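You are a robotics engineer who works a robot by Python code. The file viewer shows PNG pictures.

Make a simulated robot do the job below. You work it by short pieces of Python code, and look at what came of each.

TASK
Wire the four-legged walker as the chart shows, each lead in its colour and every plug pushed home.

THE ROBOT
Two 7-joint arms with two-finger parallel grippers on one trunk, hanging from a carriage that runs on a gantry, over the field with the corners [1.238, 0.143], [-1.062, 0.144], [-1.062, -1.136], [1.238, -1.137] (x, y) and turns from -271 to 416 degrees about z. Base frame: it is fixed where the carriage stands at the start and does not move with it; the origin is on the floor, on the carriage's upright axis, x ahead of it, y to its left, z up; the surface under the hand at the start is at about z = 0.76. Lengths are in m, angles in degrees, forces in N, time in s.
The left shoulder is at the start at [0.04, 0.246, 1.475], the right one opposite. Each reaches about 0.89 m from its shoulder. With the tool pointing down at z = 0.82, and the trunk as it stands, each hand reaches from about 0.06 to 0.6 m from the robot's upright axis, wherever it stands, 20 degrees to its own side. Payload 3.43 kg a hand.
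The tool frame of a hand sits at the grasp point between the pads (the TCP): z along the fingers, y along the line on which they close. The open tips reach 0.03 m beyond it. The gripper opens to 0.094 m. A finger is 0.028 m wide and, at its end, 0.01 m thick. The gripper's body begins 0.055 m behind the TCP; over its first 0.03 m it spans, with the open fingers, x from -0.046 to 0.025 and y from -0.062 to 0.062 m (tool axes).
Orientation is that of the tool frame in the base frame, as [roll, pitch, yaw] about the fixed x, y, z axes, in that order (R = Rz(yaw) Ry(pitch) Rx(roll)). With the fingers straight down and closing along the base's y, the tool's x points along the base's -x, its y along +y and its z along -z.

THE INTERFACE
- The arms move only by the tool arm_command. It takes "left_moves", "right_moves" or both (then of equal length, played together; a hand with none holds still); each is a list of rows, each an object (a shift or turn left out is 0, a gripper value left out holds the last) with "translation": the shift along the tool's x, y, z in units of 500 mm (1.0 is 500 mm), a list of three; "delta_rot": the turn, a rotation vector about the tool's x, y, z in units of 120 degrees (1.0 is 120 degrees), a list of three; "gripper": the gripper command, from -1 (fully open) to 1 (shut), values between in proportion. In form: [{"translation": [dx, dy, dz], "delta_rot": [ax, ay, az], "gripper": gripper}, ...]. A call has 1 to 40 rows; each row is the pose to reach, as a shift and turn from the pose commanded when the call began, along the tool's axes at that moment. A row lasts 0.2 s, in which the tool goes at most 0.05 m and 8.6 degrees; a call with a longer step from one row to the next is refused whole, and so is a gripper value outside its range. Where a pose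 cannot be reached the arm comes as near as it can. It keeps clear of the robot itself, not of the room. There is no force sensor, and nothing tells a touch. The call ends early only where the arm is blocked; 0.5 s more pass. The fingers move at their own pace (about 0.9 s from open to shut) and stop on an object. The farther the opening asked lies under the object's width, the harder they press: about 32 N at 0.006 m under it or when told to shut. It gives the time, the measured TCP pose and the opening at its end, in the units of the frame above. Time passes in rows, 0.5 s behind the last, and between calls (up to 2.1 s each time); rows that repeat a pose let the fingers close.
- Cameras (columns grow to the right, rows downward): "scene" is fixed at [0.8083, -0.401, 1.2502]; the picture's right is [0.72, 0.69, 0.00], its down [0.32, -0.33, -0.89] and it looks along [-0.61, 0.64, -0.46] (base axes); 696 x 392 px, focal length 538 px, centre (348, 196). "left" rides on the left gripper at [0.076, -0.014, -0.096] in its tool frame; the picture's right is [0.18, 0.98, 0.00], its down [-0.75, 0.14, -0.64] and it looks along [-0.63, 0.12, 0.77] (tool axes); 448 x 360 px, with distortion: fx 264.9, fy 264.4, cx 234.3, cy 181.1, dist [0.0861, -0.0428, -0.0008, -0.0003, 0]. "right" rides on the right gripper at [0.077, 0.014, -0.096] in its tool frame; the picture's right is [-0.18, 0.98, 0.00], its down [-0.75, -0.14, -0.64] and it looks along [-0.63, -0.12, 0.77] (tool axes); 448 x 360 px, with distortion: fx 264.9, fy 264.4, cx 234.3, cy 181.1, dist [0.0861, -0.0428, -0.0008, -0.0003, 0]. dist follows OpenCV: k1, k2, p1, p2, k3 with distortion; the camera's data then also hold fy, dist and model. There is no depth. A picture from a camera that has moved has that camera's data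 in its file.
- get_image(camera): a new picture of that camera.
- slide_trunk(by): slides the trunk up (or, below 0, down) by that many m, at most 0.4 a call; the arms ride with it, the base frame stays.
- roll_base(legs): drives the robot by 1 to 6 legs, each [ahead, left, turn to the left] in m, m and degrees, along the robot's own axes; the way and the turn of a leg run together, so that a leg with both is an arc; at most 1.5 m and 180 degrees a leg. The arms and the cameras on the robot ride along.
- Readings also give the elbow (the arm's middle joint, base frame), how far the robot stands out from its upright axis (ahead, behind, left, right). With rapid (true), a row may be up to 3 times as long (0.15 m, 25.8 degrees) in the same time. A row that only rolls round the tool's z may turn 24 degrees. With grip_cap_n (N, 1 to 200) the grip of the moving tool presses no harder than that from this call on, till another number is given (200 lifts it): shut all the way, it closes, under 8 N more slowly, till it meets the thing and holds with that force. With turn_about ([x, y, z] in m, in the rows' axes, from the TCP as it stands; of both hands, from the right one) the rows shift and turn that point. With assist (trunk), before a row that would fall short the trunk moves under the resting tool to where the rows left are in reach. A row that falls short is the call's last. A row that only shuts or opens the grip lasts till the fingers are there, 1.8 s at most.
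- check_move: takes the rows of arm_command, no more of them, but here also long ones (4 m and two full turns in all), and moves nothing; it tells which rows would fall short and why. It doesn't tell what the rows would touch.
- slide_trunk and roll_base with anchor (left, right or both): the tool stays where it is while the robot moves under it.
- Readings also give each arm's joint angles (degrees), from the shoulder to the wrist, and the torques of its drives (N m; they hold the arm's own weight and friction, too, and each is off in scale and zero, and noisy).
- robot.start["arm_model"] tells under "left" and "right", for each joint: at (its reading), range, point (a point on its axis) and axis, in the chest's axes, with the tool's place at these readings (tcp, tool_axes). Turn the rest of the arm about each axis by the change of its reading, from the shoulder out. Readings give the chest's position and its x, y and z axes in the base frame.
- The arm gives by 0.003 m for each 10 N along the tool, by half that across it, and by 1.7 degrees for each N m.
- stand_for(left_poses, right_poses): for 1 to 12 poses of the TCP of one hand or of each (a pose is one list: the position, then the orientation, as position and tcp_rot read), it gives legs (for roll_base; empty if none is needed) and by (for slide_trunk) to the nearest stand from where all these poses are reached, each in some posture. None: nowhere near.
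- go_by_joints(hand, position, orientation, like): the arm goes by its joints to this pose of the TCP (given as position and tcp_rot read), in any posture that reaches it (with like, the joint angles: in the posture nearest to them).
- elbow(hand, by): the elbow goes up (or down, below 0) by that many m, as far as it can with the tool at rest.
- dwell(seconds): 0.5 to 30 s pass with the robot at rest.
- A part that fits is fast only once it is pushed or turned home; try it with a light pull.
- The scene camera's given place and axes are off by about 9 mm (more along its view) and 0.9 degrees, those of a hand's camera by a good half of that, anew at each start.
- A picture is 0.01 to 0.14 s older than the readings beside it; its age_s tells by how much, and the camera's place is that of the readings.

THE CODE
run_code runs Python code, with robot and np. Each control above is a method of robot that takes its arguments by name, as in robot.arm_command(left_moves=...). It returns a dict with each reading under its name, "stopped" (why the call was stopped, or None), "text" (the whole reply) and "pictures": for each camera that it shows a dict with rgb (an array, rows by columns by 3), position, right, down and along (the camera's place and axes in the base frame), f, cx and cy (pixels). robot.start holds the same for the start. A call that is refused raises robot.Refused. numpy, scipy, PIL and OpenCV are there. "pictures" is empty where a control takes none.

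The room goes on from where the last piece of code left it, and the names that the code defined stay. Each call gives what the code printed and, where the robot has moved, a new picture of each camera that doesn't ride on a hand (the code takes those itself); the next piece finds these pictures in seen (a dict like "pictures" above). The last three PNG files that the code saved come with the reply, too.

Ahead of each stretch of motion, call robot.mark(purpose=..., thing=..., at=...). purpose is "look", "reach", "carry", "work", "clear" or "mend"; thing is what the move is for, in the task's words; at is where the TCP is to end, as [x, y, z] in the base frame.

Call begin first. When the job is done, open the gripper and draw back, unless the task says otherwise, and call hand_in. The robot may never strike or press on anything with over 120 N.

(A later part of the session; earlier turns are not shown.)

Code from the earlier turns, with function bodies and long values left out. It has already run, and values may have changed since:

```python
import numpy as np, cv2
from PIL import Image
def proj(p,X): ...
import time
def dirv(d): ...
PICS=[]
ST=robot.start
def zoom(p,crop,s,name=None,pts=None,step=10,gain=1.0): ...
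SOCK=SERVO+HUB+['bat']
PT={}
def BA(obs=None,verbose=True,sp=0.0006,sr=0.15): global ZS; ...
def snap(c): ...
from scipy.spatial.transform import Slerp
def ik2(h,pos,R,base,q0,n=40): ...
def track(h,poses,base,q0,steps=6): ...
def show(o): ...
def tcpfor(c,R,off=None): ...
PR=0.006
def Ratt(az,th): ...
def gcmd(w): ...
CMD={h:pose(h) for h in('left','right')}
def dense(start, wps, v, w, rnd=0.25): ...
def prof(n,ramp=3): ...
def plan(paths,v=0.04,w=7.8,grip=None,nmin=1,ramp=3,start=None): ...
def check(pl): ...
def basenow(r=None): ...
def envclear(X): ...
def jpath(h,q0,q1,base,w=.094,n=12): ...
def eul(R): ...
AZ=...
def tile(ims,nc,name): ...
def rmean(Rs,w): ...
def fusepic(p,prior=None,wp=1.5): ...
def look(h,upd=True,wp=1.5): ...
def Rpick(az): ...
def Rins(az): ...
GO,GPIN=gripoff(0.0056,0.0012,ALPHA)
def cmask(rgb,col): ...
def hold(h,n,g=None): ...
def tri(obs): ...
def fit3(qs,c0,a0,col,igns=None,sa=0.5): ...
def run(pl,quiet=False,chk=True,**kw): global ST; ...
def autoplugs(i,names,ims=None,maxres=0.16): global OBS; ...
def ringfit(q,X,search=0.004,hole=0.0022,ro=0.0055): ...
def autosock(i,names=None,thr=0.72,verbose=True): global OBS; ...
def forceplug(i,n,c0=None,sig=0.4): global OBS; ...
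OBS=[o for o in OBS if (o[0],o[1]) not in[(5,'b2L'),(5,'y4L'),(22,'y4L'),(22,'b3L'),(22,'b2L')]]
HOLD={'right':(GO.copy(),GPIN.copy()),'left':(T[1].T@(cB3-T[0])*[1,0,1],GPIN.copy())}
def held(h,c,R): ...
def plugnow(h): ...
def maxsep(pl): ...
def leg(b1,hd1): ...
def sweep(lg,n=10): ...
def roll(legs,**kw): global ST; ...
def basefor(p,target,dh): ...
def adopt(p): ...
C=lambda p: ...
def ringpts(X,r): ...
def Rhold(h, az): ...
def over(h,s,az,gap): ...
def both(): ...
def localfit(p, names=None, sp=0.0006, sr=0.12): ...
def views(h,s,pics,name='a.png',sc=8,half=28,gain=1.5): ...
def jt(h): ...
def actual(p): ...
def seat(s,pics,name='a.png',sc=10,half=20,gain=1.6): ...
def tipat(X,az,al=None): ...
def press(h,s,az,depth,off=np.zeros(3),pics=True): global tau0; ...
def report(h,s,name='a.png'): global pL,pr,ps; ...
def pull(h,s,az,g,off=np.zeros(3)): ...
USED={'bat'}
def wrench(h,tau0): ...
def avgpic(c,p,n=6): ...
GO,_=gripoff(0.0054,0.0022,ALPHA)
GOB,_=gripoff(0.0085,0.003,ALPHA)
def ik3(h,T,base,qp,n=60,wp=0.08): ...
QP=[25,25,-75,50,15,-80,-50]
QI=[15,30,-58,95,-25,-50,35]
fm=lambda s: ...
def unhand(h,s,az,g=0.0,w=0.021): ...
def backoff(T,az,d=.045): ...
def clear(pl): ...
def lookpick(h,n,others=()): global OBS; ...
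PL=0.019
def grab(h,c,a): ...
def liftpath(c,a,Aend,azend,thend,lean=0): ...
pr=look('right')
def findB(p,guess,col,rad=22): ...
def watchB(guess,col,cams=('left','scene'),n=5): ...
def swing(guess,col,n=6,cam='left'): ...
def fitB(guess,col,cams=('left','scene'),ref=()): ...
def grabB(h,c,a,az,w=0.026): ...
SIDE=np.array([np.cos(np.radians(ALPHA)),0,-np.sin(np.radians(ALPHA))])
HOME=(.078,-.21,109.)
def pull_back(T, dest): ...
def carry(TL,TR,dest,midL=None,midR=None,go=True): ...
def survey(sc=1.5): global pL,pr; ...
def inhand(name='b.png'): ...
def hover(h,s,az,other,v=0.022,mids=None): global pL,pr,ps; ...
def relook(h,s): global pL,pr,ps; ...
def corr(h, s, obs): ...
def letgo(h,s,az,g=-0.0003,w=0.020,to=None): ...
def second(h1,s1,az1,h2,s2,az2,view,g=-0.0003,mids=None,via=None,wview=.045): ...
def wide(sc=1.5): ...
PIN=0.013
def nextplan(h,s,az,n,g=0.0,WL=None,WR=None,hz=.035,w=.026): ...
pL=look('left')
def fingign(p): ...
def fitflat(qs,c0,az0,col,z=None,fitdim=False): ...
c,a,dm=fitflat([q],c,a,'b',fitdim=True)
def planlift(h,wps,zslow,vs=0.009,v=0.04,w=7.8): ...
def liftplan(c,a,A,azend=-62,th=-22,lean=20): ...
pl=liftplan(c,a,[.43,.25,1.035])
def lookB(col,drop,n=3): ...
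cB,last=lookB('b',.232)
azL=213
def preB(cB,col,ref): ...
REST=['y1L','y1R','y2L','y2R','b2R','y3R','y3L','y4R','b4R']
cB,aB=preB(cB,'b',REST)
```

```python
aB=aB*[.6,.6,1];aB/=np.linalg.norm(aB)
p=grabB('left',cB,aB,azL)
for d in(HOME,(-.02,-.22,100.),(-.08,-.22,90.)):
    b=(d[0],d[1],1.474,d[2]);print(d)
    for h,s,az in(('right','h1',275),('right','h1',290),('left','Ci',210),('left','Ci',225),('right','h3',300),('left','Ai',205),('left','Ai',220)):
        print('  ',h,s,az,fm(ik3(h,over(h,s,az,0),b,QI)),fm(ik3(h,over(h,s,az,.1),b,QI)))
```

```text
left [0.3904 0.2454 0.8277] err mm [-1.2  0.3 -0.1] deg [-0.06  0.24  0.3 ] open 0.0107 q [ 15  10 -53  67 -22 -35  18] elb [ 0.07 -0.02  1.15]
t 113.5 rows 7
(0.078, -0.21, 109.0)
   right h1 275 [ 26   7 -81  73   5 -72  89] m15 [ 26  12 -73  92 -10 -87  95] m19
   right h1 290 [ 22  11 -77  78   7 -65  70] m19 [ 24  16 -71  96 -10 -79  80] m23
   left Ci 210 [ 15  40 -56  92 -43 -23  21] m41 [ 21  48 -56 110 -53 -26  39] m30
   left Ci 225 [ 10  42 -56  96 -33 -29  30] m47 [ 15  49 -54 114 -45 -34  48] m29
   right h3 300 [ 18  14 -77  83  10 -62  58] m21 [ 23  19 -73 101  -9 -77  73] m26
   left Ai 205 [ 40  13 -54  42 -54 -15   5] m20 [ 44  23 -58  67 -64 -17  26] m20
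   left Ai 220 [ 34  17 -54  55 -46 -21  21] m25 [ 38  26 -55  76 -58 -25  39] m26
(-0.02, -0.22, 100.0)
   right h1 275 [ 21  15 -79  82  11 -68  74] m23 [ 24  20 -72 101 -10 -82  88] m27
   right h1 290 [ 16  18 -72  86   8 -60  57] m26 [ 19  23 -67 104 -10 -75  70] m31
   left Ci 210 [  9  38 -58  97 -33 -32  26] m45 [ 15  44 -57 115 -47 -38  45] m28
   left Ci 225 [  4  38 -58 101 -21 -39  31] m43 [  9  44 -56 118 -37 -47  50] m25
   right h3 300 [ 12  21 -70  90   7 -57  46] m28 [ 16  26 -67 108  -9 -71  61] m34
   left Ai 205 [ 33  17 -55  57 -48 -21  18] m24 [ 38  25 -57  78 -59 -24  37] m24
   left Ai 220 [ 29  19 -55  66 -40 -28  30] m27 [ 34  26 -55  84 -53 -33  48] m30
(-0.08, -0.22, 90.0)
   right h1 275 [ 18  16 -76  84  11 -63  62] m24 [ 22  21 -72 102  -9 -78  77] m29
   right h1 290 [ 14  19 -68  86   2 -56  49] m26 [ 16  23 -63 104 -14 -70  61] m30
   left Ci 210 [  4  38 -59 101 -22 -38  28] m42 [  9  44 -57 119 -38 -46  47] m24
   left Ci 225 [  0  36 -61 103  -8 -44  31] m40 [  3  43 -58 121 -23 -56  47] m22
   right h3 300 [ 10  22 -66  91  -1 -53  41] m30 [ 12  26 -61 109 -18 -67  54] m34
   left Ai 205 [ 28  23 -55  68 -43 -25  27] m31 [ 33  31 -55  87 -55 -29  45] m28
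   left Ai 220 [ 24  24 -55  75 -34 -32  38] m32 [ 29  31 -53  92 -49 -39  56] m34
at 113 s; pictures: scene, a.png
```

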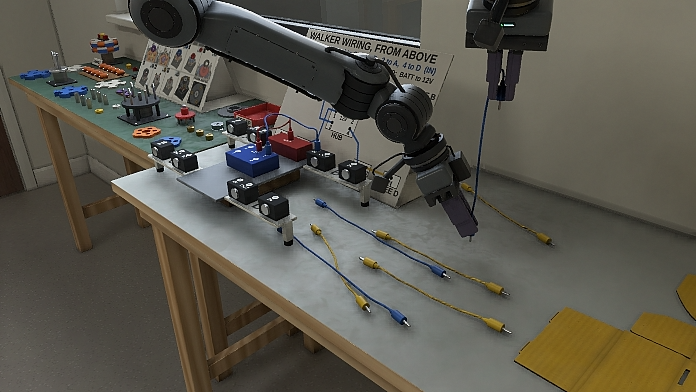

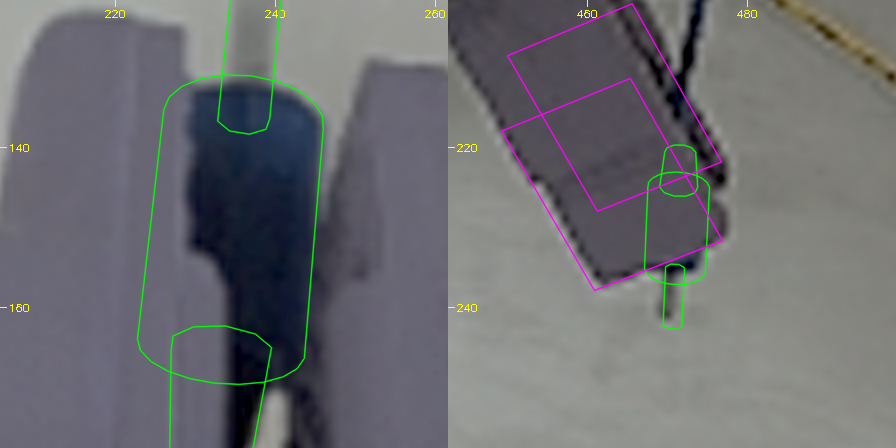

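```python
HOLD['left']=(GOB+SIDE*.0011-GPIN*.0009,GPIN.copy())
H2=(-.02,-.22,100.)
robot.mark(purpose='carry',thing='blue lead to hub 1 and hip C IN',at=over('right','h1',268,0)[0].tolist())
TL=held('left',PT['Ci']+[0,0,.115],Rhold('left',200));TR=held('right',PT['h1']+[0,-.005,.115],Rhold('right',268))
print(pull_back(TL,H2)[0],pull_back(TR,H2)[0])
carry(TL,TR,H2,midL=held('left',[.35,.21,.86],Rins(205)),midR=held('right',[.40,.24,1.0],Rins(-80)))
survey()
```

```text
[0.26839059 0.14230431 0.97496284] [0.35648691 0.21706545 0.97591087]
[0.23  0.218 0.2   0.179 0.158 0.139 0.123 0.113 0.11  0.113 0.118 0.12 ] {'left': {'table': 0.042}, 'right': {}}
left [0.2664 0.1453 0.976 ] err mm [-2.  3.  1.] deg [-0.17 -0.03 -0.14] open 0.0107 q [  9  38 -42 112 -63 -37  36] elb [-0.09 -0.06  1.2 ]
right [0.3555 0.2165 0.9755] err mm [-1.  -0.6 -0.4] deg [-0.14 -0.15  0.16] open 0.0109 q [ 37  10 -74  90 -84 -80 167] elb [0.63 0.08 1.21]
t 116.2 rows 12
{'table': 0.187, 'walker': 0.112, 'chart': 0.147, 'wall': 0.284, 'cam': 0.352}
base [-1.940000e-02 -2.219000e-01  1.473300e+00  1.007256e+02] None t 118.8
130 {'Ai': ([0.9, 0.6], 0.86), 'Di': ([0.9, 0.1], 0.85), 'Do': ([0.8, 0.0], 0.83), 'h1': ([0.9, 0.3], 0.87), 'h3': ([0.8, 0.1], 0.87), 'h4': ([0.9, 0.1], 0.86)}
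left n 6 shift mm [-0.5  0.1 -0.2] deg [-0.05 -0.    0.02] rms px 0.04
131 {'kA': ([-0.4, -0.5], 0.87), 'Ao': ([0.1, -0.4], 0.9), 'Ai': ([0.0, -0.3], 0.92), 'Bo': ([-0.9, 0.5], 0.89), 'kB': ([-1.9, 1.8], 0.86)}
right n 5 shift mm [-1.4 -0.6  0.5] deg [-0.01 -0.2  -0.54] rms px 0.23
at 119 s; pictures: scene, c.png
```

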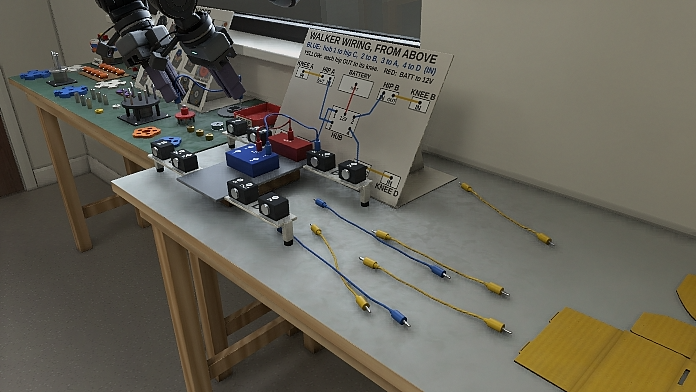

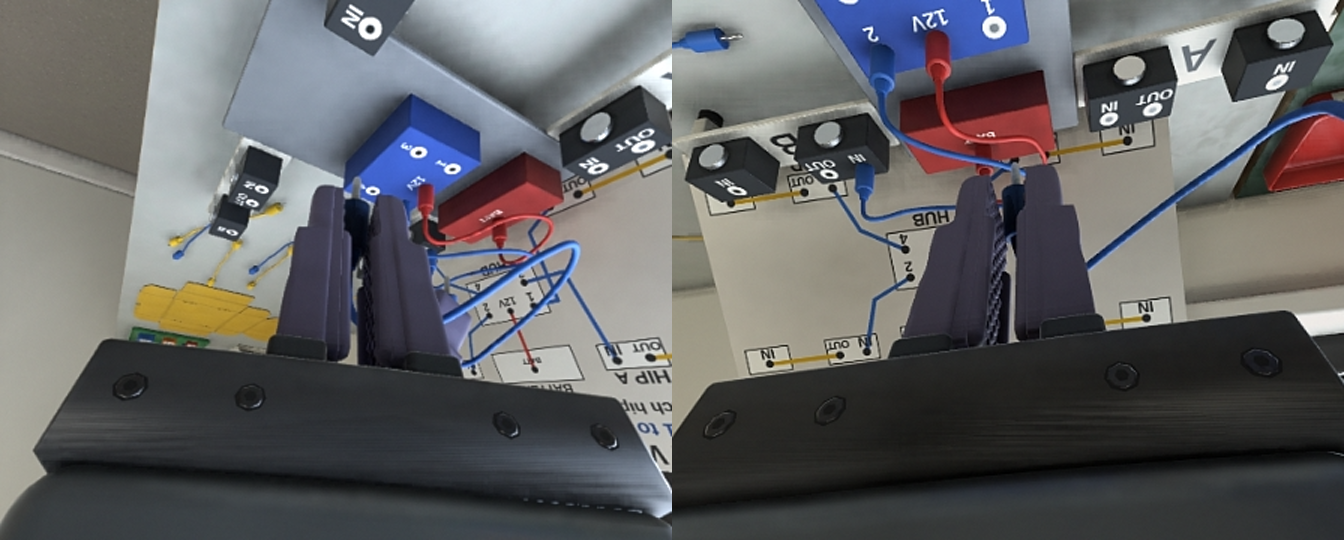

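```python
from collections import Counter
cnt=Counter(o[0] for o in OBS);print([(i,PICS[i]['cam'][0],cnt[i]) for i in sorted(cnt)])
keep={1,2,3,4,5,6,8,18,21,22,23,30,31,33,49,95,96,130,131}|{i for i in cnt if 97<=i<=98}
old={n:PT[n].copy() for n in SOCK};t0=time.time()
BA([o for o in OBS if o[0] in keep and not(o[1]=='bat' and o[0]>31)],sp=.0009,sr=.15);print(time.time()-t0)
for n in SOCK:print(n,np.round(PT[n],4),np.round((PT[n]-old[n])*1000,1),end='; ')
for p in(pL,pr):localfit(p,sp=.001);adopt(p)
T=over('right','h1',268,PIN+.004);pl=plan({'right':[T,over('right','h1',268,-.005)]},v=.02);check(pl);show(track('right',[T],basenow(),ST['right_joint angles']))
```

```text
[(1, 'l', 3), (2, 'r', 4), (3, 'l', 17), (4, 'r', 7), (5, 's', 26), (6, 'r', 3), (8, 'r', 2), (18, 'l', 7), (21, 'l', 7), (22, 'r', 5), (23, 's', 5), (30, 'r', 4), (31, 'l', 8), (33, 'l', 8), (34, 'r', 3), (36, 'r', 3), (37, 'l', 8), (39, 'r', 4), (40, 'l', 8), (42, 'r', 4), (43, 'l', 6), (45, 'r', 3), (46, 'l', 6), (48, 'l', 3), (49, 'r', 4), (51, 'l', 3), (52, 'r', 4), (54, 'l', 3), (55, 'r', 4), (57, 'l', 3), (58, 'r', 4), (60, 'l', 3), (61, 'r', 4), (63, 'l', 3), (64, 'r', 4), (91, 'l', 2), (95, 'l', 7), (96, 'r', 3), (97, 'l', 8), (98, 'r', 3), (100, 'r', 2), (101, 'l', 8), (103, 'r', 2), (104, 'l', 8), (106, 'l', 5), (107, 'r', 3), (109, 'l', 4), (110, 'r', 3), (112, 'l', 4), (113, 'r', 3), (126, 'l', 2), (130, 'l', 6), (131, 'r', 5)]
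scene [-10.2   0.2   8.6] [ 0.32 -1.54  0.54] sd [2.1 2.  1.7] [0.12 0.12 0.09]
left [-1.  -3.6 -5.3] [-0.16  0.07 -0.02] sd [0.3 0.3 0.4] [0.1  0.1  0.07]
right [3.2 3.2 3. ] [ 0.17 -0.11  0.13] sd [0.4 0.3 0.4] [0.1  0.11 0.08]
z [0.7651 0.8338 0.834  0.8342] [0.0007 0.0004 0.0004 0.0009]
{1: 0.06, 2: 0.06, 3: 0.06, 4: 0.15, 5: 0.17, 6: 0.06, 8: 0.16, 18: 0.08, 21: 0.05, 22: 0.13, 23: 0.1, 30: 0.05, 31: 0.04, 33: 0.15, 49: 0.05, 95: 0.03, 96: 0.03, 97: 0.04, 98: 0.07, 130: 0.03, 131: 0.05}
10.516110897064209
kA [-0.2457  0.2671  0.8338] [-0.8  0.1 -0.2]; Ao [-0.1721  0.2671  0.8339] [-0.1 -0.2 -0.1]; Ai [-0.1441  0.2672  0.8339] [-0.1 -0.1 -0.1]; Bi [0.0315 0.2674 0.8339] [-0.3 -0.2 -0.1]; Bo [0.0594 0.2672 0.8339] [-0.4 -0.2 -0.1]; kB [0.1333 0.2674 0.8338] [-1.2  0.9 -0.2]; kC [-0.2461  0.0775  0.8338] [ 0.1 -0.  -0.1]; Co [-0.1722  0.0775  0.8339] [ 0.1  0.  -0.1]; Ci [-0.1443  0.0775  0.8338] [ 0.1  0.1 -0.1]; Di [0.0315 0.0777 0.8338] [-0.   0.3 -0.1]; Do [0.0594 0.0777 0.8338] [-0.1  0.3 -0.1]; kD [0.1333 0.0777 0.8338] [-0.1  0.3 -0.1]; h1 [-0.0863  0.1873  0.834 ] [-0.   0.1 -0.2]; h2 [-0.0264  0.1873  0.834 ] [ 0.   0.  -0.2]; h3 [-0.0863  0.1554  0.834 ] [-0.   0.1 -0.2]; h4 [-0.0265  0.1554  0.834 ] [-0.   0.  -0.2]; v12 [-0.0564  0.187   0.834 ] [-0.1  0.1 -0.2]; bat [-0.0565  0.2701  0.8342] [-0.1 -0.1  0. ]; left n 6 shift mm [-0.3  0.2 -0.3] deg [-0.03 -0.02  0.05] rms px 0.02
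right n 5 shift mm [-0.2 -0.4  0.4] deg [-0.    0.01 -0.1 ] rms px 0.04
every row is in reach
    [ 26  16 -81  85   1 -75  92] err 0.000 marg 30 end 38 elb [0.25 0.02 1.17]
at 119 s; pictures: scene
```

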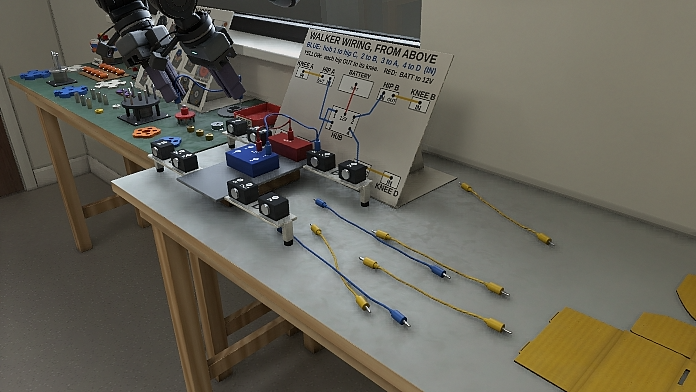

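```python
hover('right','h1',268,held('left',PT['Ci']+[-.003,.003,.055],Rhold('left',200)),mids=[held('right',PT['h1']+[-.002,-.008,.07],Rhold('right',268))]);wide()
```

```text
0.126 {'right': {'table': 0.099, 'walker': 0.023}, 'left': {'walker': 0.052}}
right [-0.0882  0.1661  0.888 ] err mm [-1.2 -0.5  0.8] deg [-0.4   0.01  0.2 ] open 0.0109 q [ 44  12 -97  80 -44 -67 148] elb [0.21 0.1  1.23]
left [-0.1632  0.075   0.9158] err mm [-0.4  0.1  1. ] deg [-0.13 -0.15  0.11] open 0.0107 q [  8  35 -45 101 -53 -35  23] elb [-0.45 -0.2   1.19]
t 120.7 rows 7
left n 5 shift mm [-0.7 -0.  -0.4] deg [ 0.05 -0.19  0.04] rms px 0.13
right n 5 shift mm [ 0.  -0.9 -0.2] deg [0.03 0.06 0.  ] rms px 0.03
tip-socket mm [-0.6 -0.6  4.2]
at 121 s; pictures: scene, a.png, c.png
```

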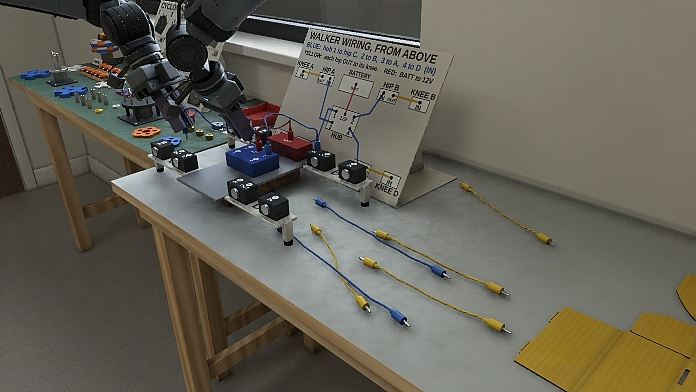

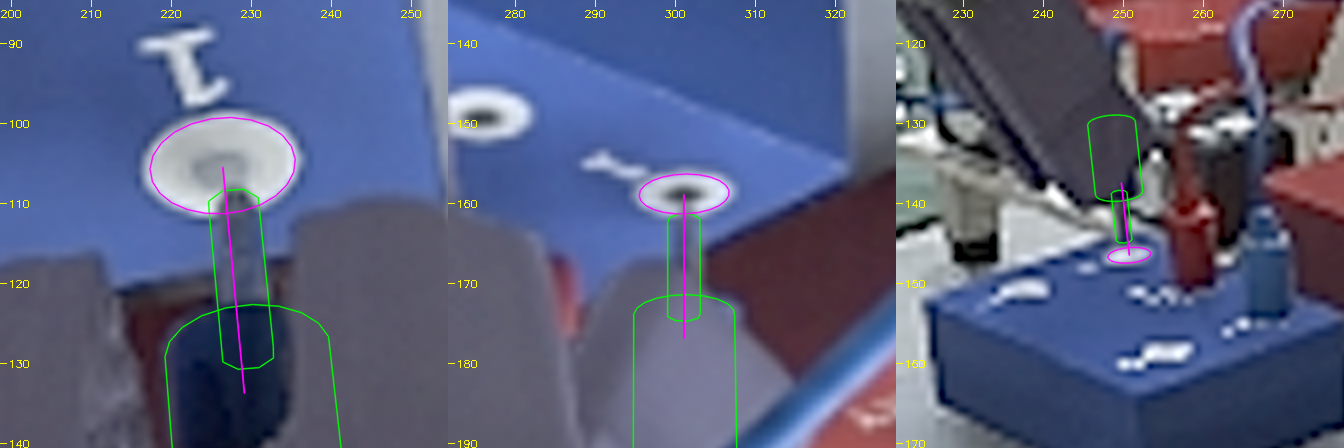

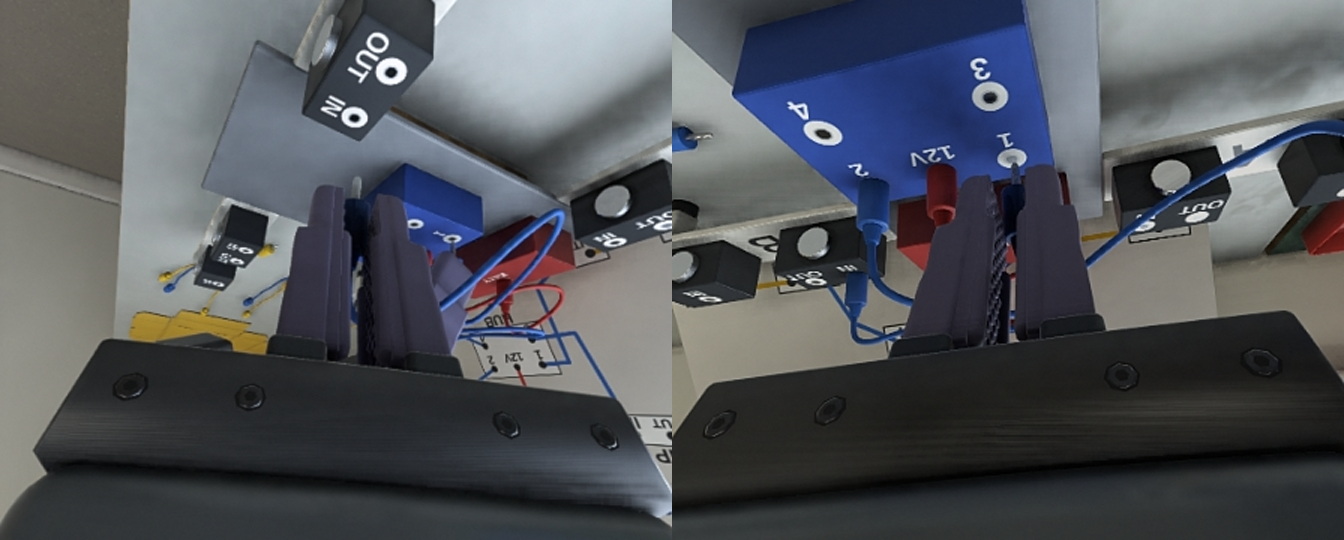

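```python
def plugin(h,s,az,depth=0.0055,lift=0.002):
    press(h,s,az,depth);a=pL if h=='left' else pr;g=(actual(a)-PT[s]-[0,0,PL/2])[2]
    if g>0.0013:print('NOT HOME?');return
    pull(h,s,az,lift+min(max(g,-.0005),.0005))
    A=np.array(Image.open('a.png'));B=np.array(Image.open('b.png'));Image.fromarray(np.hstack([A[:,:800],B[:,:800]])).save('a.png')
    import os;os.remove('b.png')
corr('right','h1',[(pr,0.4,None),(pL,0.3,None)])
plugin('right','h1',268)
```

```text
plug shift mm [-0.2  0.2  0. ]
right [-0.0873  0.1658  0.8705] err mm [-0.5 -0.6  5.8] deg [ 0.59 -0.2   0.11] open 0.0109 q [  44   10 -100   77  -39  -66  147] elb [0.2  0.1  1.23]
t 122.7 rows 8
force [ -3.1   5.  -20.2] dtau [-4.27  2.2  -2.86 -4.01  0.    1.49  0.05]
right n 5 shift mm [-0.5  0.1  0.7] deg [-0.05 -0.1  -0.  ] rms px 0.09
left n 6 shift mm [-0.3  0.2 -0.2] deg [ 0.09 -0.1  -0.01] rms px 0.09
face above top mm [-0.4  0.2  0.5]
right [-0.087   0.1662  0.8708] err mm [-0.2 -0.2 -1.9] deg [0.1  0.08 0.35] open 0.0109 q [  44   11 -100   78  -40  -65  146] elb [0.2  0.1  1.23]
t 123.3 rows 2
force [1.7 0.7 1.4] dtau [ 0.55  1.14  0.18 -0.53 -0.11 -0.46 -0.05]
right n 5 shift mm [-0.3 -0.2 -0. ] deg [ 0.09  0.04 -0.17] rms px 0.07
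left n 6 shift mm [-1.1  0.7  0.1] deg [ 0.11 -0.1   0.01] rms px 0.12
face above top mm [-0.3  0.4  0.6]
at 123 s; pictures: scene, a.png
```

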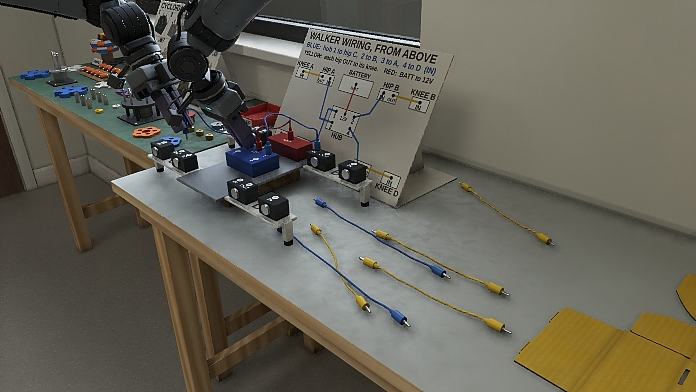

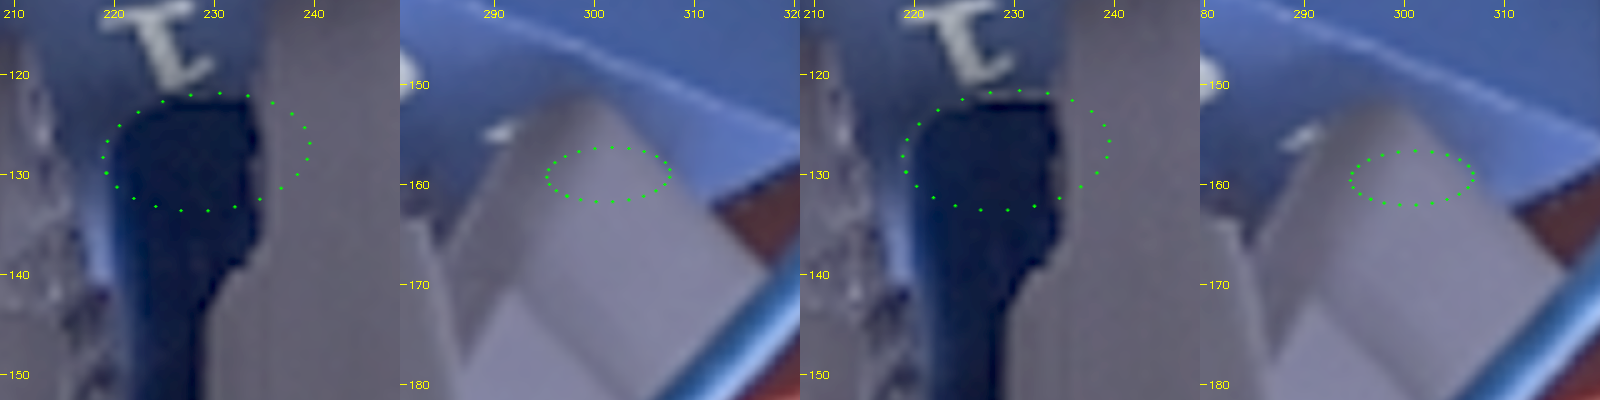

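```python
Tn=letgo('right','h1',268,0.0005)
pr=look('right',upd=False,wp=0);autosock(pr['id'],[n for n in SOCK if n not in USED],verbose=False);localfit(pr,sp=.001)
pa=avgpic('right',pr);ps=avgpic('scene',snap('scene'))
def seats(lst,name='a.png',sc=9,half=17,gain=1.8):
    ims=[]
    for s,p in lst:
        seat(s,[p],'tmp.png',sc,half,gain);im=np.array(Image.open('tmp.png'));cv2.putText(im,s+' '+p['cam'],(60,im.shape[0]-8),0,.5,(255,255,255),1);ims.append(im)
    import os;os.remove('tmp.png');tile(ims,min(5,len(ims)),name)
seats([('h1',pa),('v12',pa),('h2',pa),('Bi',pa),('h1',ps)])
```

```text
right n 6 shift mm [ 0.1 -0.  -0.4] deg [ 0.08  0.07 -0.02] rms px 0.09
at 124 s; pictures: scene, a.png
```

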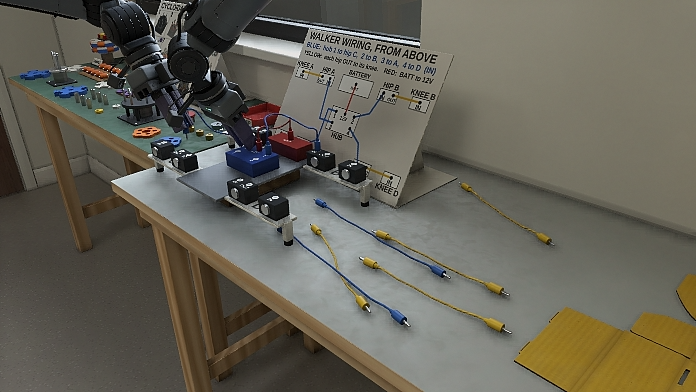

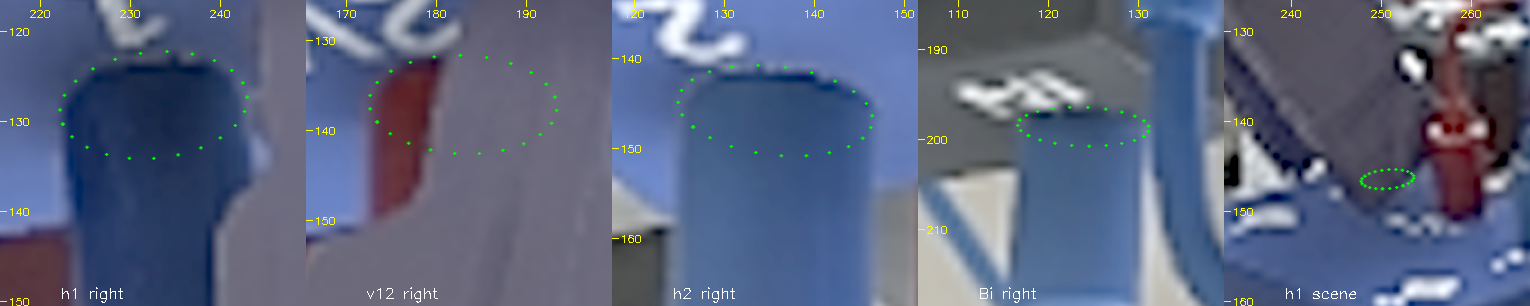

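```python
def profile(s,p,wid=.002):
    q=C(p);d=q['position']-PT[s];el=np.arctan2(d[2],np.hypot(d[0],d[1]));d[2]=0;d/=np.linalg.norm(d);l=np.cross([0,0,1],d)
    rs=np.arange(.001,.0101,.0005);out=[]
    for r in rs:
        uv=proj(q,PT[s]+d*r+l*np.linspace(-wid,wid,7)[:,None]).astype(np.float32)
        out.append(cv2.remap(p['rgb'],uv[:,:1].copy(),uv[:,1:].copy(),cv2.INTER_CUBIC).reshape(-1,3).mean(0))
    out=np.array(out);print(s,p['cam'],'el %.0f'%np.degrees(el),'G',np.round(out[:,1]).astype(int).tolist());return out
print('r mm',np.arange(1,10.1,.5).tolist())
profile('h1',pa);profile('h2',pa);profile('Bi',pa)
USED.discard('h1')
robot.mark(purpose='work',thing='press blue plug home in hub 1',at=over('right','h1',268,0)[0].tolist())
run({'right':[Tn+(1.0,)]},quiet=True);tau0=jt('right')
pr=look('right',upd=False,wp=0);autosock(pr['id'],[n for n in SOCK if n not in USED and n!='h1'],verbose=False);localfit(pr,sp=.001);p1=avgpic('right',pr);profile('h1',p1,.001)
run({'right':[over('right','h1',268,g)+(None,) for g in(-.003,-.006,-.0085)]});report('right','h1');p2=avgpic('right',pr);profile('h1',p2,.001)
seats([('h1',p1),('h1',p2)],sc=12)
```

```text
r mm [1.0, 1.5, 2.0, 2.5, 3.0, 3.5, 4.0, 4.5, 5.0, 5.5, 6.0, 6.5, 7.0, 7.5, 8.0, 8.5, 9.0, 9.5, 10.0]
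h1 right el 33 G [10, 10, 10, 10, 9, 8, 6, 9, 20, 30, 30, 30, 43, 63, 73, 74, 69, 62, 59]
h2 right el 30 G [31, 31, 30, 31, 31, 29, 22, 17, 26, 48, 66, 72, 70, 69, 70, 71, 71, 70, 70]
Bi right el 19 G [30, 28, 27, 24, 21, 19, 20, 24, 28, 34, 41, 50, 63, 79, 94, 107, 117, 123, 122]
right n 5 shift mm [-0.5 -0.8 -0.2] deg [ 0.    0.1  -0.08] rms px 0.08
h1 right el 34 G [7, 8, 8, 7, 7, 7, 6, 4, 12, 23, 29, 26, 36, 55, 74, 75, 60, 42, 35]
right [-0.0875  0.167   0.8688] err mm [-0.7  0.6  7.1] deg [ 0.9  -0.12 -0.25] open 0.0109 q [  44   10 -100   77  -38  -66  146] elb [0.2  0.09 1.23]
t 125.8 rows 3
force [ -4.8   3.5 -22.5] dtau [-6.79  0.8  -3.2  -3.42 -0.07  2.19  0.09]
right n 5 shift mm [-0.1 -0.4  0.9] deg [-0.07  0.13  0.06] rms px 0.07
left n 6 shift mm [-0.8  1.   0.2] deg [ 0.13 -0.12 -0.01] rms px 0.12
face above top mm [-0.4  0.3 -0.5]
h1 right el 33 G [6, 6, 6, 7, 7, 7, 6, 6, 5, 9, 14, 22, 33, 52, 68, 68, 53, 37, 29]
at 126 s; pictures: scene, a.png
```

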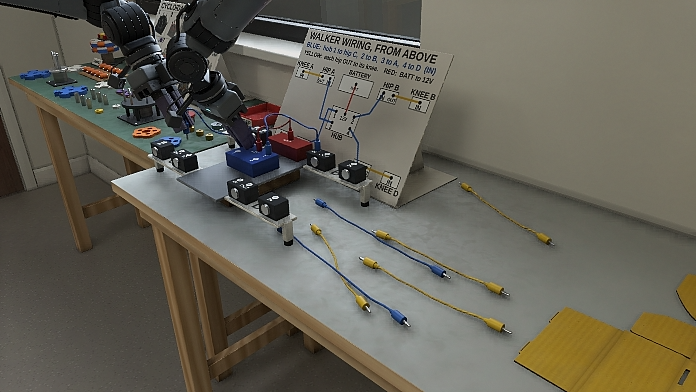

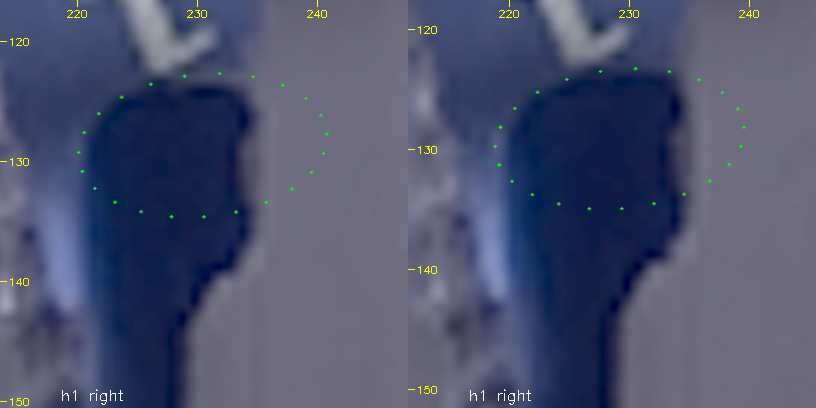

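```python
pull('right','h1',268,0.0015);p3=avgpic('right',pr);profile('h1',p3,.001);seats([('h1',p1),('h1',p2),('h1',p3)],'b.png',sc=12)
```

```text
right [-0.0874  0.1675  0.8692] err mm [-0.6  1.1 -2.5] deg [-0.1  0.  -0. ] open 0.0109 q [ 44  11 -99  78 -39 -65 146] elb [0.2  0.09 1.22]
t 126.4 rows 2
force [-0.4 -2.1  4.4] dtau [ 0.39 -0.9   0.56  1.58  0.07 -0.02 -0.05]
right n 5 shift mm [ 0.3 -0.8  1. ] deg [ 0.17  0.07 -0.17] rms px 0.06
left n 6 shift mm [-0.8  0.1 -0.2] deg [ 0.11 -0.11  0.03] rms px 0.11
face above top mm [-0.4  0.5 -0.4]
h1 right el 34 G [7, 7, 8, 8, 7, 5, 5, 10, 17, 24, 28, 29, 37, 55, 70, 70, 54, 39, 32]
at 126 s; pictures: scene, b.png
```

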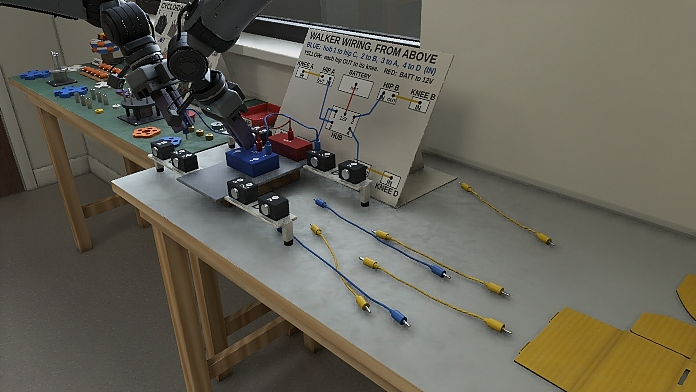

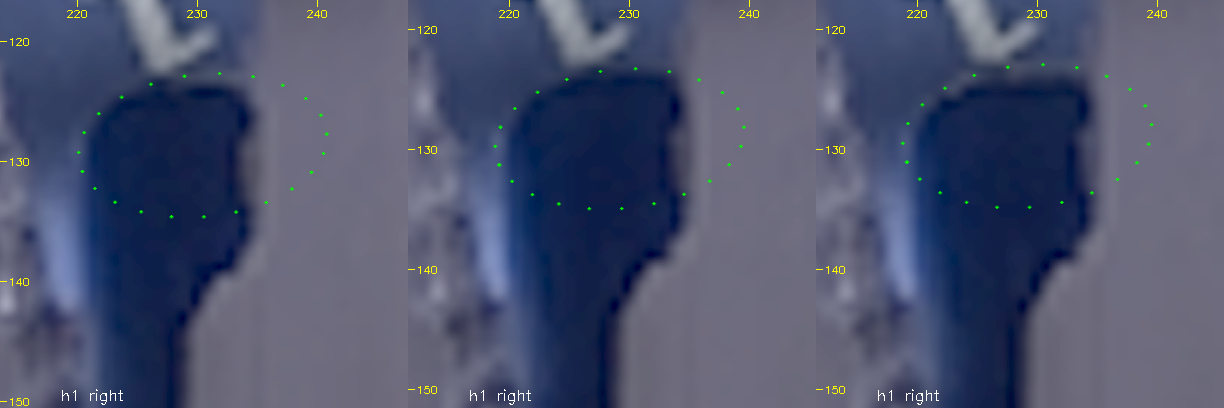

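```python
second('right','h1',268,'left','Ci',212,tipat(PT['Ci']+dirv(335)*.10+[0,0,.045],335),g=-0.0005);wide()
```

```text
{'right': {'table': 0.085, 'walker': 0.009}, 'left': {'table': 0.098, 'walker': 0.024}}
right [-0.0372  0.0279  0.9138] err mm [ 0.4  0.1 -1.4] deg [ 0.16  0.14 -0.05] open 0.0451 q [  63   24 -136  112   -1  -48   86] elb [0.28 0.15 1.31]
left [-0.1578  0.0683  0.8861] err mm [ 0.5 -0.5 -0.2] deg [-0.05  0.08 -0.3 ] open 0.0107 q [  2  34 -46 100 -39 -38  22] elb [-0.44 -0.23  1.18]
t 131.2 rows 16
left n 4 shift mm [-0.9  0.5  0.2] deg [ 0.04 -0.03 -0.19] rms px 0.04
right n 3 shift mm [0.8 0.5 0.4] deg [ 0.02  0.03 -0.1 ] rms px 0.04
tip-socket mm [-0.9  0.1  4. ]
at 131 s; pictures: scene, a.png, c.png
```

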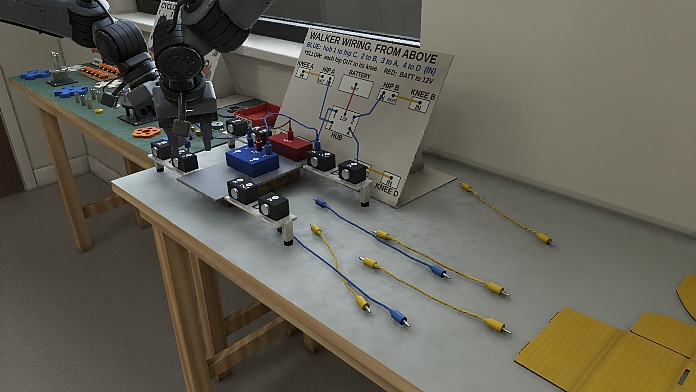

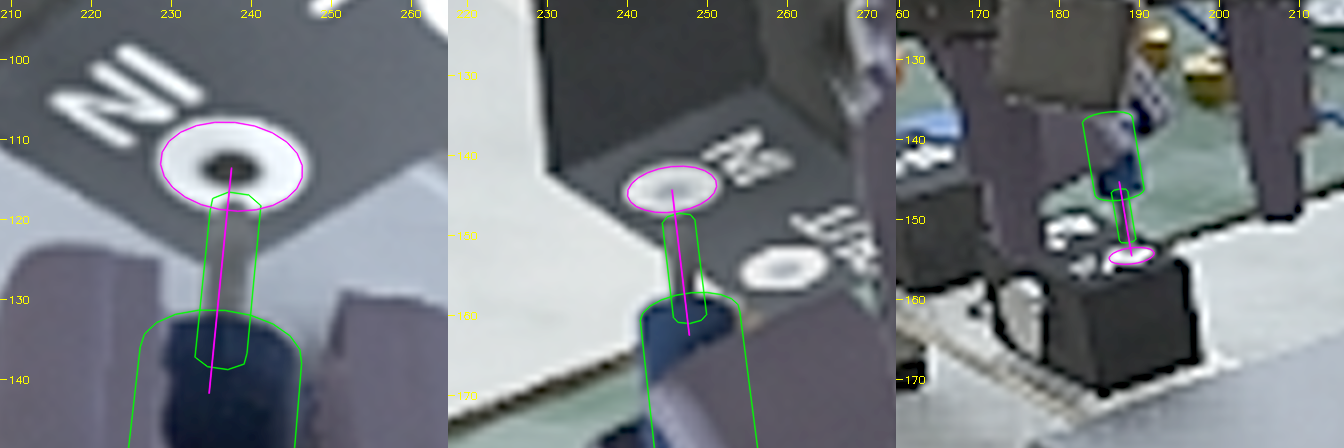

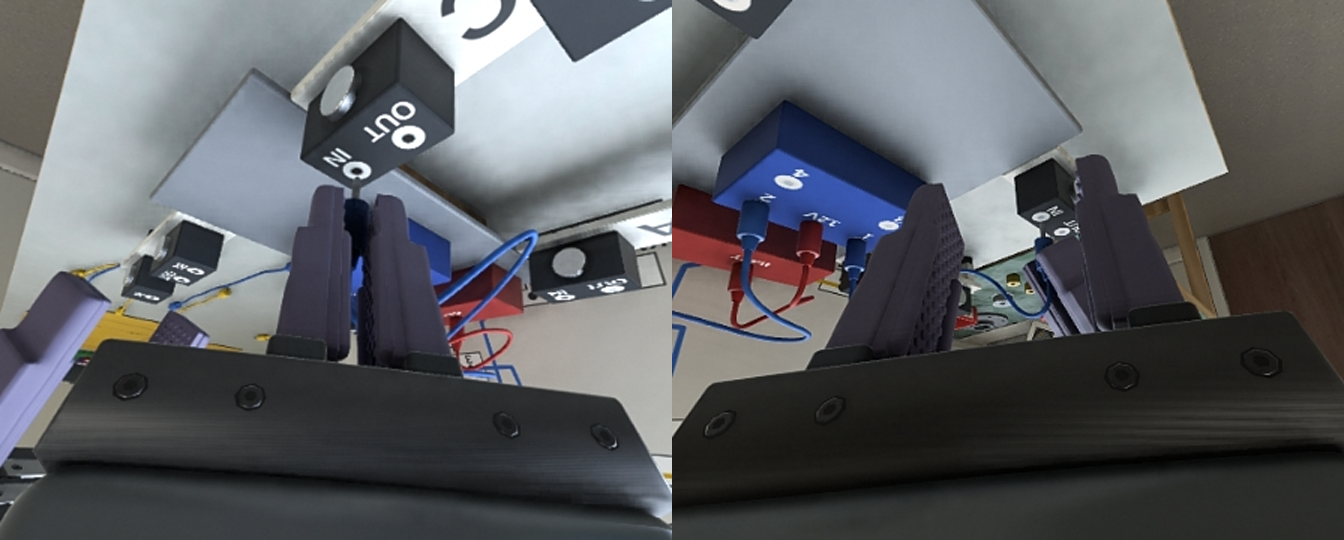

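```python
corr('left','Ci',[(pL,0.1,None),(pr,-0.6,None)])
plugin('left','Ci',212,0.006)
```

```text
plug shift mm [ 0.4  0.4 -0.1]
left [-0.1588  0.0681  0.8687] err mm [-0.1 -0.3  5.3] deg [ 0.14 -0.39  0.05] open 0.0107 q [  2  32 -47  97 -36 -36  19] elb [-0.44 -0.23  1.17]
t 132.9 rows 8
force [  1.1   3.  -15. ] dtau [-3.    1.87 -1.06 -5.35  0.02 -1.17  0.  ]
left n 5 shift mm [0.2 0.6 0.7] deg [-0.04  0.07 -0.03] rms px 0.05
right n 2 shift mm [-0.1 -0.   0.2] deg [0.02 0.03 0.  ] rms px 0.02
face above top mm [ 0.   0.1 -0.1]
left [-0.1584  0.0681  0.8689] err mm [ 0.3 -0.3 -2.4] deg [-0.05  0.08  0.2 ] open 0.0108 q [  2  32 -47  97 -36 -37  20] elb [-0.44 -0.23  1.17]
t 133.5 rows 2
force [-0.4 -1.9  4.5] dtau [ 0.59 -1.19 -0.1   1.47 -0.28  0.28  0.04]
left n 3 shift mm [-0.2  0.8  0.4] deg [ 0.08 -0.02 -0.1 ] rms px 0.05
right n 2 shift mm [0.2 0.3 0.2] deg [ 0.03  0.02 -0.04] rms px 0.03
face above top mm [-0.1 -0.2  0.1]
at 134 s; pictures: scene, a.png
```

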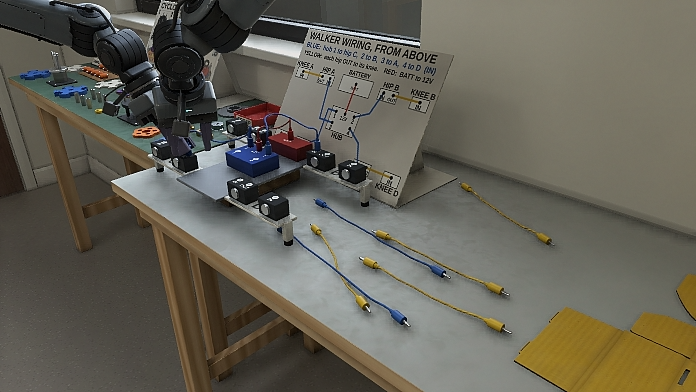

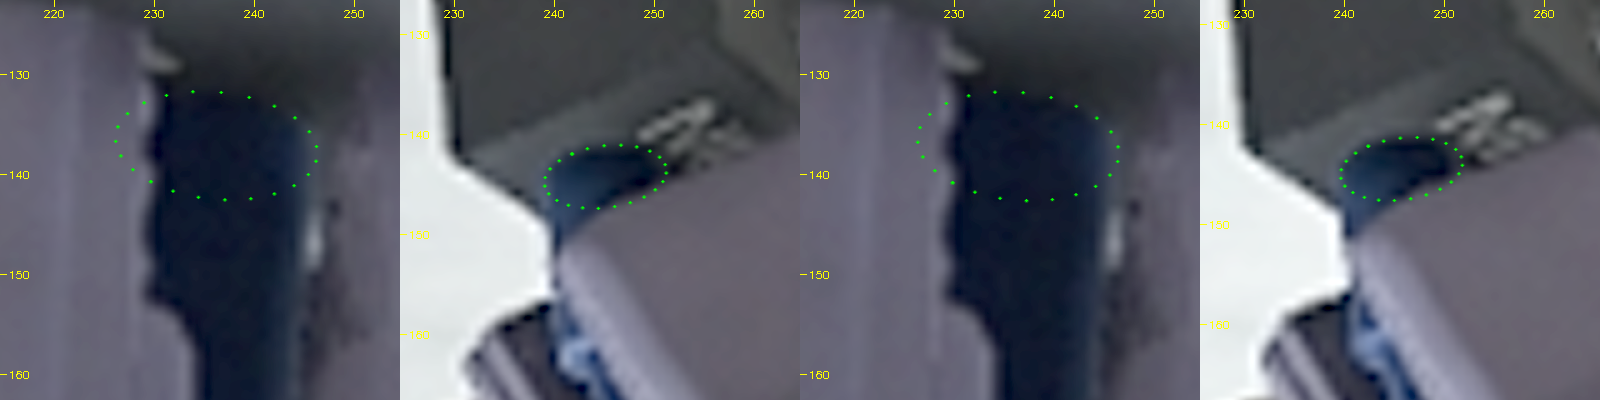

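```python
pa=avgpic('right',pr);seats([('h1',pa),('v12',pa),('h2',pa),('bat',pa),('Ci',pa)])
for s in('h1','v12','h2','Ci'):profile(s,pa)
WAIT=(np.array([-.19,.06,1.0]),Rins(222))
AZ['b2R']=-6
pl=nextplan('left','Ci',212,'b2R',w=.03,WR=[(np.array([.08,.05,.98]),Ratt(-25,-15)),(np.array([.26,.13,.93]),Ratt(-15,28))])
hov=tcpfor(PT['b2R']+[-.005,0,.035],Rpick(-6),GO);s=ik3('right',hov,basenow(),QP);print(fm(s),fm(ik3('right',tcpfor(PT['b2R'],Rpick(-6),GO),basenow(),s[0])));jpath('right',np.array(ST['right_joint angles']),s[0],basenow(),.045)
```

```text
h1 right el 27 G [22, 20, 18, 15, 11, 10, 15, 26, 41, 56, 68, 73, 72, 66, 59, 55, 55, 57, 59]
v12 right el 28 G [15, 14, 13, 12, 11, 9, 8, 8, 10, 17, 29, 44, 58, 68, 77, 82, 84, 81, 79]
h2 right el 29 G [32, 32, 30, 27, 24, 23, 24, 28, 34, 42, 50, 60, 71, 83, 92, 95, 91, 84, 78]
Ci right el 30 G [9, 8, 8, 7, 7, 5, 4, 5, 8, 14, 20, 27, 35, 39, 43, 45, 46, 45, 44]
17 {'left': {'table': 0.083, 'walker': 0.008}, 'right': {'table': 0.039, 'walker': 0.054}}
every row is in reach
    [ 34  17 -78  24 -69 -71  36] err 0.000 marg 0 end 14 elb [0.25 0.06 1.2 ]
[ 15  27 -60  52  23 -95 -52] m19 [ 17  19 -58  35  21 -85 -50] m27
   0.0 [-0.038  0.028  0.914] z [-0.43  0.2  -0.88]
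   0.25 [-0.063  0.162  0.906] z [-0.28  0.55 -0.79]
   0.5 [0.023 0.263 0.884] z [ 0.14  0.67 -0.73]
   0.75 [0.19  0.275 0.846] z [ 0.62  0.43 -0.66]
   1.0 [0.374 0.175 0.821] z [ 0.88 -0.09 -0.47]
{'table': np.float64(0.036), 'walker': np.float64(-0.009), 'chart': np.float64(0.017), 'wall': np.float64(0.201), 'cam': np.float64(0.461)}
at 134 s; pictures: scene, a.png
```

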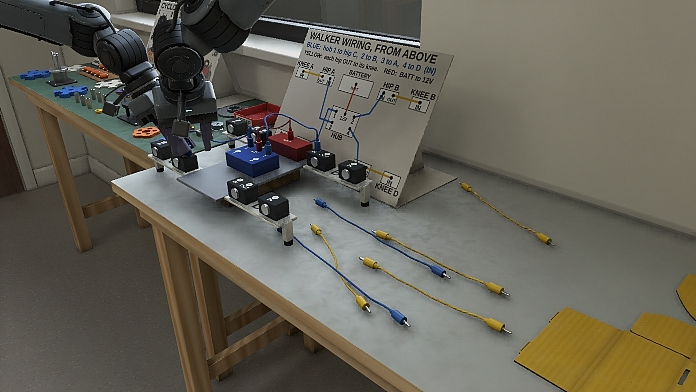

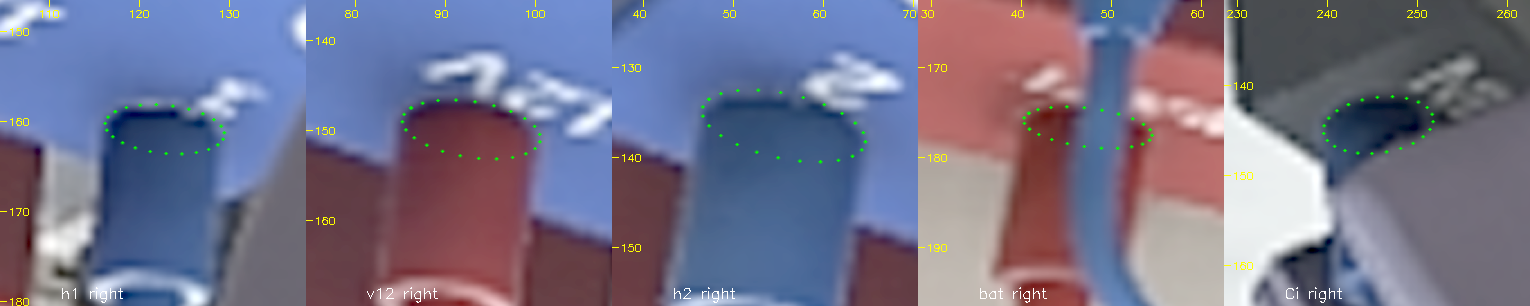

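```python
def plugview(s,p,sc=9,half=24,L=.020,gain=1.6):
    q=C(p);u,v=proj(q,PT[s]+[0,0,.012])[0];cr=(int(u-half*.7),int(v-half),int(u-half*.7)+int(1.4*half),int(v-half)+2*half)
    im=zoom(q,cr,sc,gain=gain,step=10);tr=lambda uv:np.round(((uv-np.array(cr[:2])+.5)*sc-.5)*16).astype(np.int32)
    for z in(0,L):
        for x in tr(proj(q,ringpts(PT[s]+[0,0,z],PR))):cv2.circle(im,tuple(x),16,(0,255,0),-1,cv2.LINE_AA,4)
    cv2.putText(im,s+' '+p['cam'],(60,im.shape[0]-8),0,.5,(255,255,255),1);return im
autosock(pr['id'],['h3','h4','Co','kC'],thr=.6);localfit(pr,sp=.001);pa=avgpic('right',pr);psa=avgpic('scene',snap('scene'))
tile([plugview('h1',pa),plugview('v12',pa),plugview('h2',pa),plugview('bat',pa)]+[cv2.resize(plugview(s,psa,18,12),(297,432)) for s in('h1','v12','h2','Bi')],4,'a.png')
```

```text
157 {'h3': ([0.0, -0.1], 0.79), 'h4': ([-0.0, 0.0], 0.87)}
right n 2 shift mm [0.2 0.3 0.2] deg [ 0.01  0.02 -0.03] rms px 0.03
at 134 s; pictures: a.png
```

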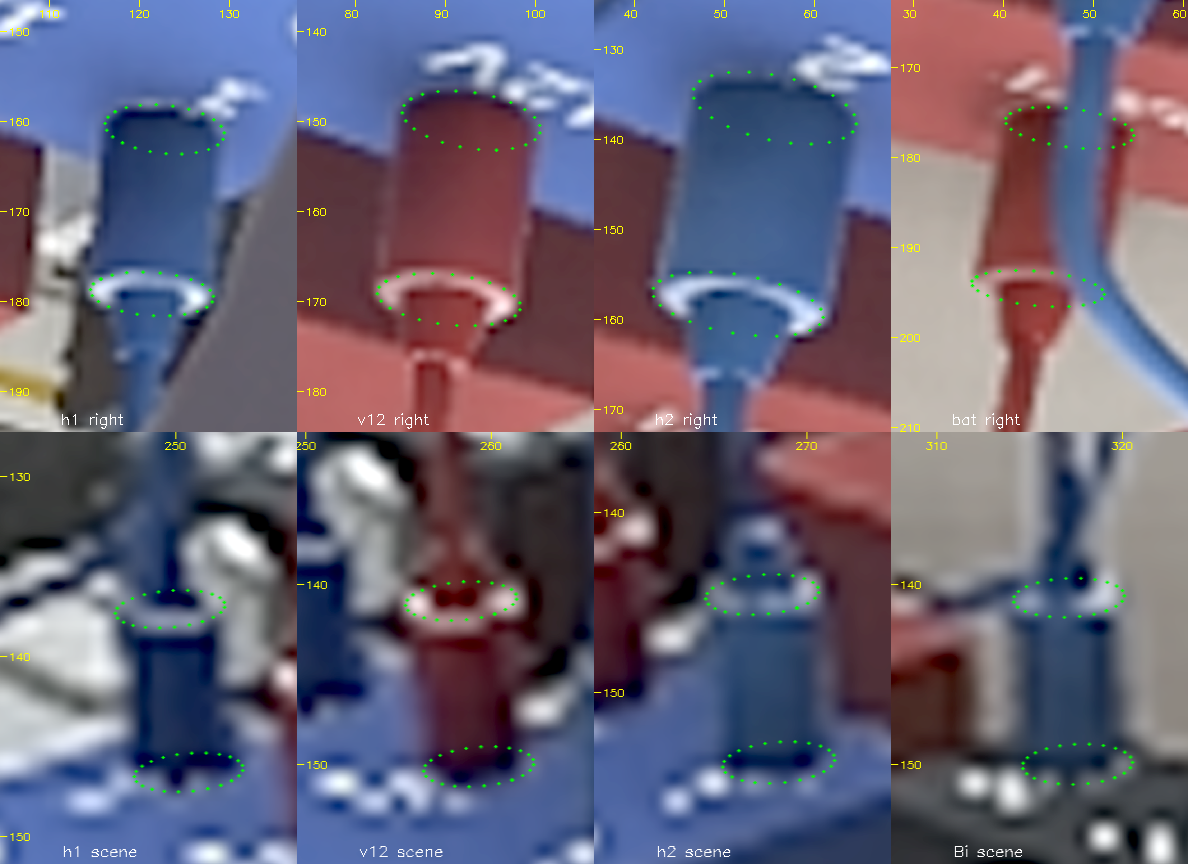

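```python
Tg=tcpfor(PT['b2R'],Rpick(-6),GO)
for q0 in([34,17,-78,24,-69,-71,36],[35,25,-108,35,-70,-48,55],QP):
    s=ik2('right',*Tg,basenow(),q0,15);print(np.round(s[0]),round(s[1],4),np.round(s[3][4],3),np.round(s[3][5],3),round(envclear(s[3][4:6])['walker'],3),round(envclear(s[3][3:6])['chart'],3))
letgo('left','Ci',212,0.0,to=WAIT[0])
robot.mark(purpose='reach',thing='blue lead for hub 3 to hip A, first plug',at=Tg[0].tolist())
run(pl)
p,c,a=lookpick('right','b2R')
```

```text
[ 28.  18. -67.  24. -39. -79.   5.] 0.0 [0.235 0.197 0.95 ] [0.212 0.193 0.875] 0.086 0.147
[ 28.  17. -67.  23. -39. -78.   6.] 0.0 [0.234 0.199 0.95 ] [0.212 0.193 0.875] 0.086 0.147
[ 17.  20. -59.  36.  16. -86. -46.] 0.0 [0.227 0.135 0.926] [0.212 0.193 0.875] 0.086 0.147
left [-0.1885  0.0595  0.9996] err mm [ 1.5 -0.5 -0.4] deg [-0.47  0.12  0.16] open 0.0356 q [  0  42 -37 122 -54 -46  51] elb [-0.48 -0.24  1.2 ]
right [0.3725 0.1758 0.8231] err mm [-1.3  0.1  2.3] deg [-0.02 -0.2   0.1 ] open 0.0299 q [  37    5 -110    6  -73  -40   45] elb [0.18 0.05 1.2 ]
t 139.5 rows 17
b2R [0.4071 0.1716 0.7651] moved mm [ 2.4 -0.9  0. ] az -5.9 [0.0057 0.0187]
at 140 s; pictures: scene, a.png
```

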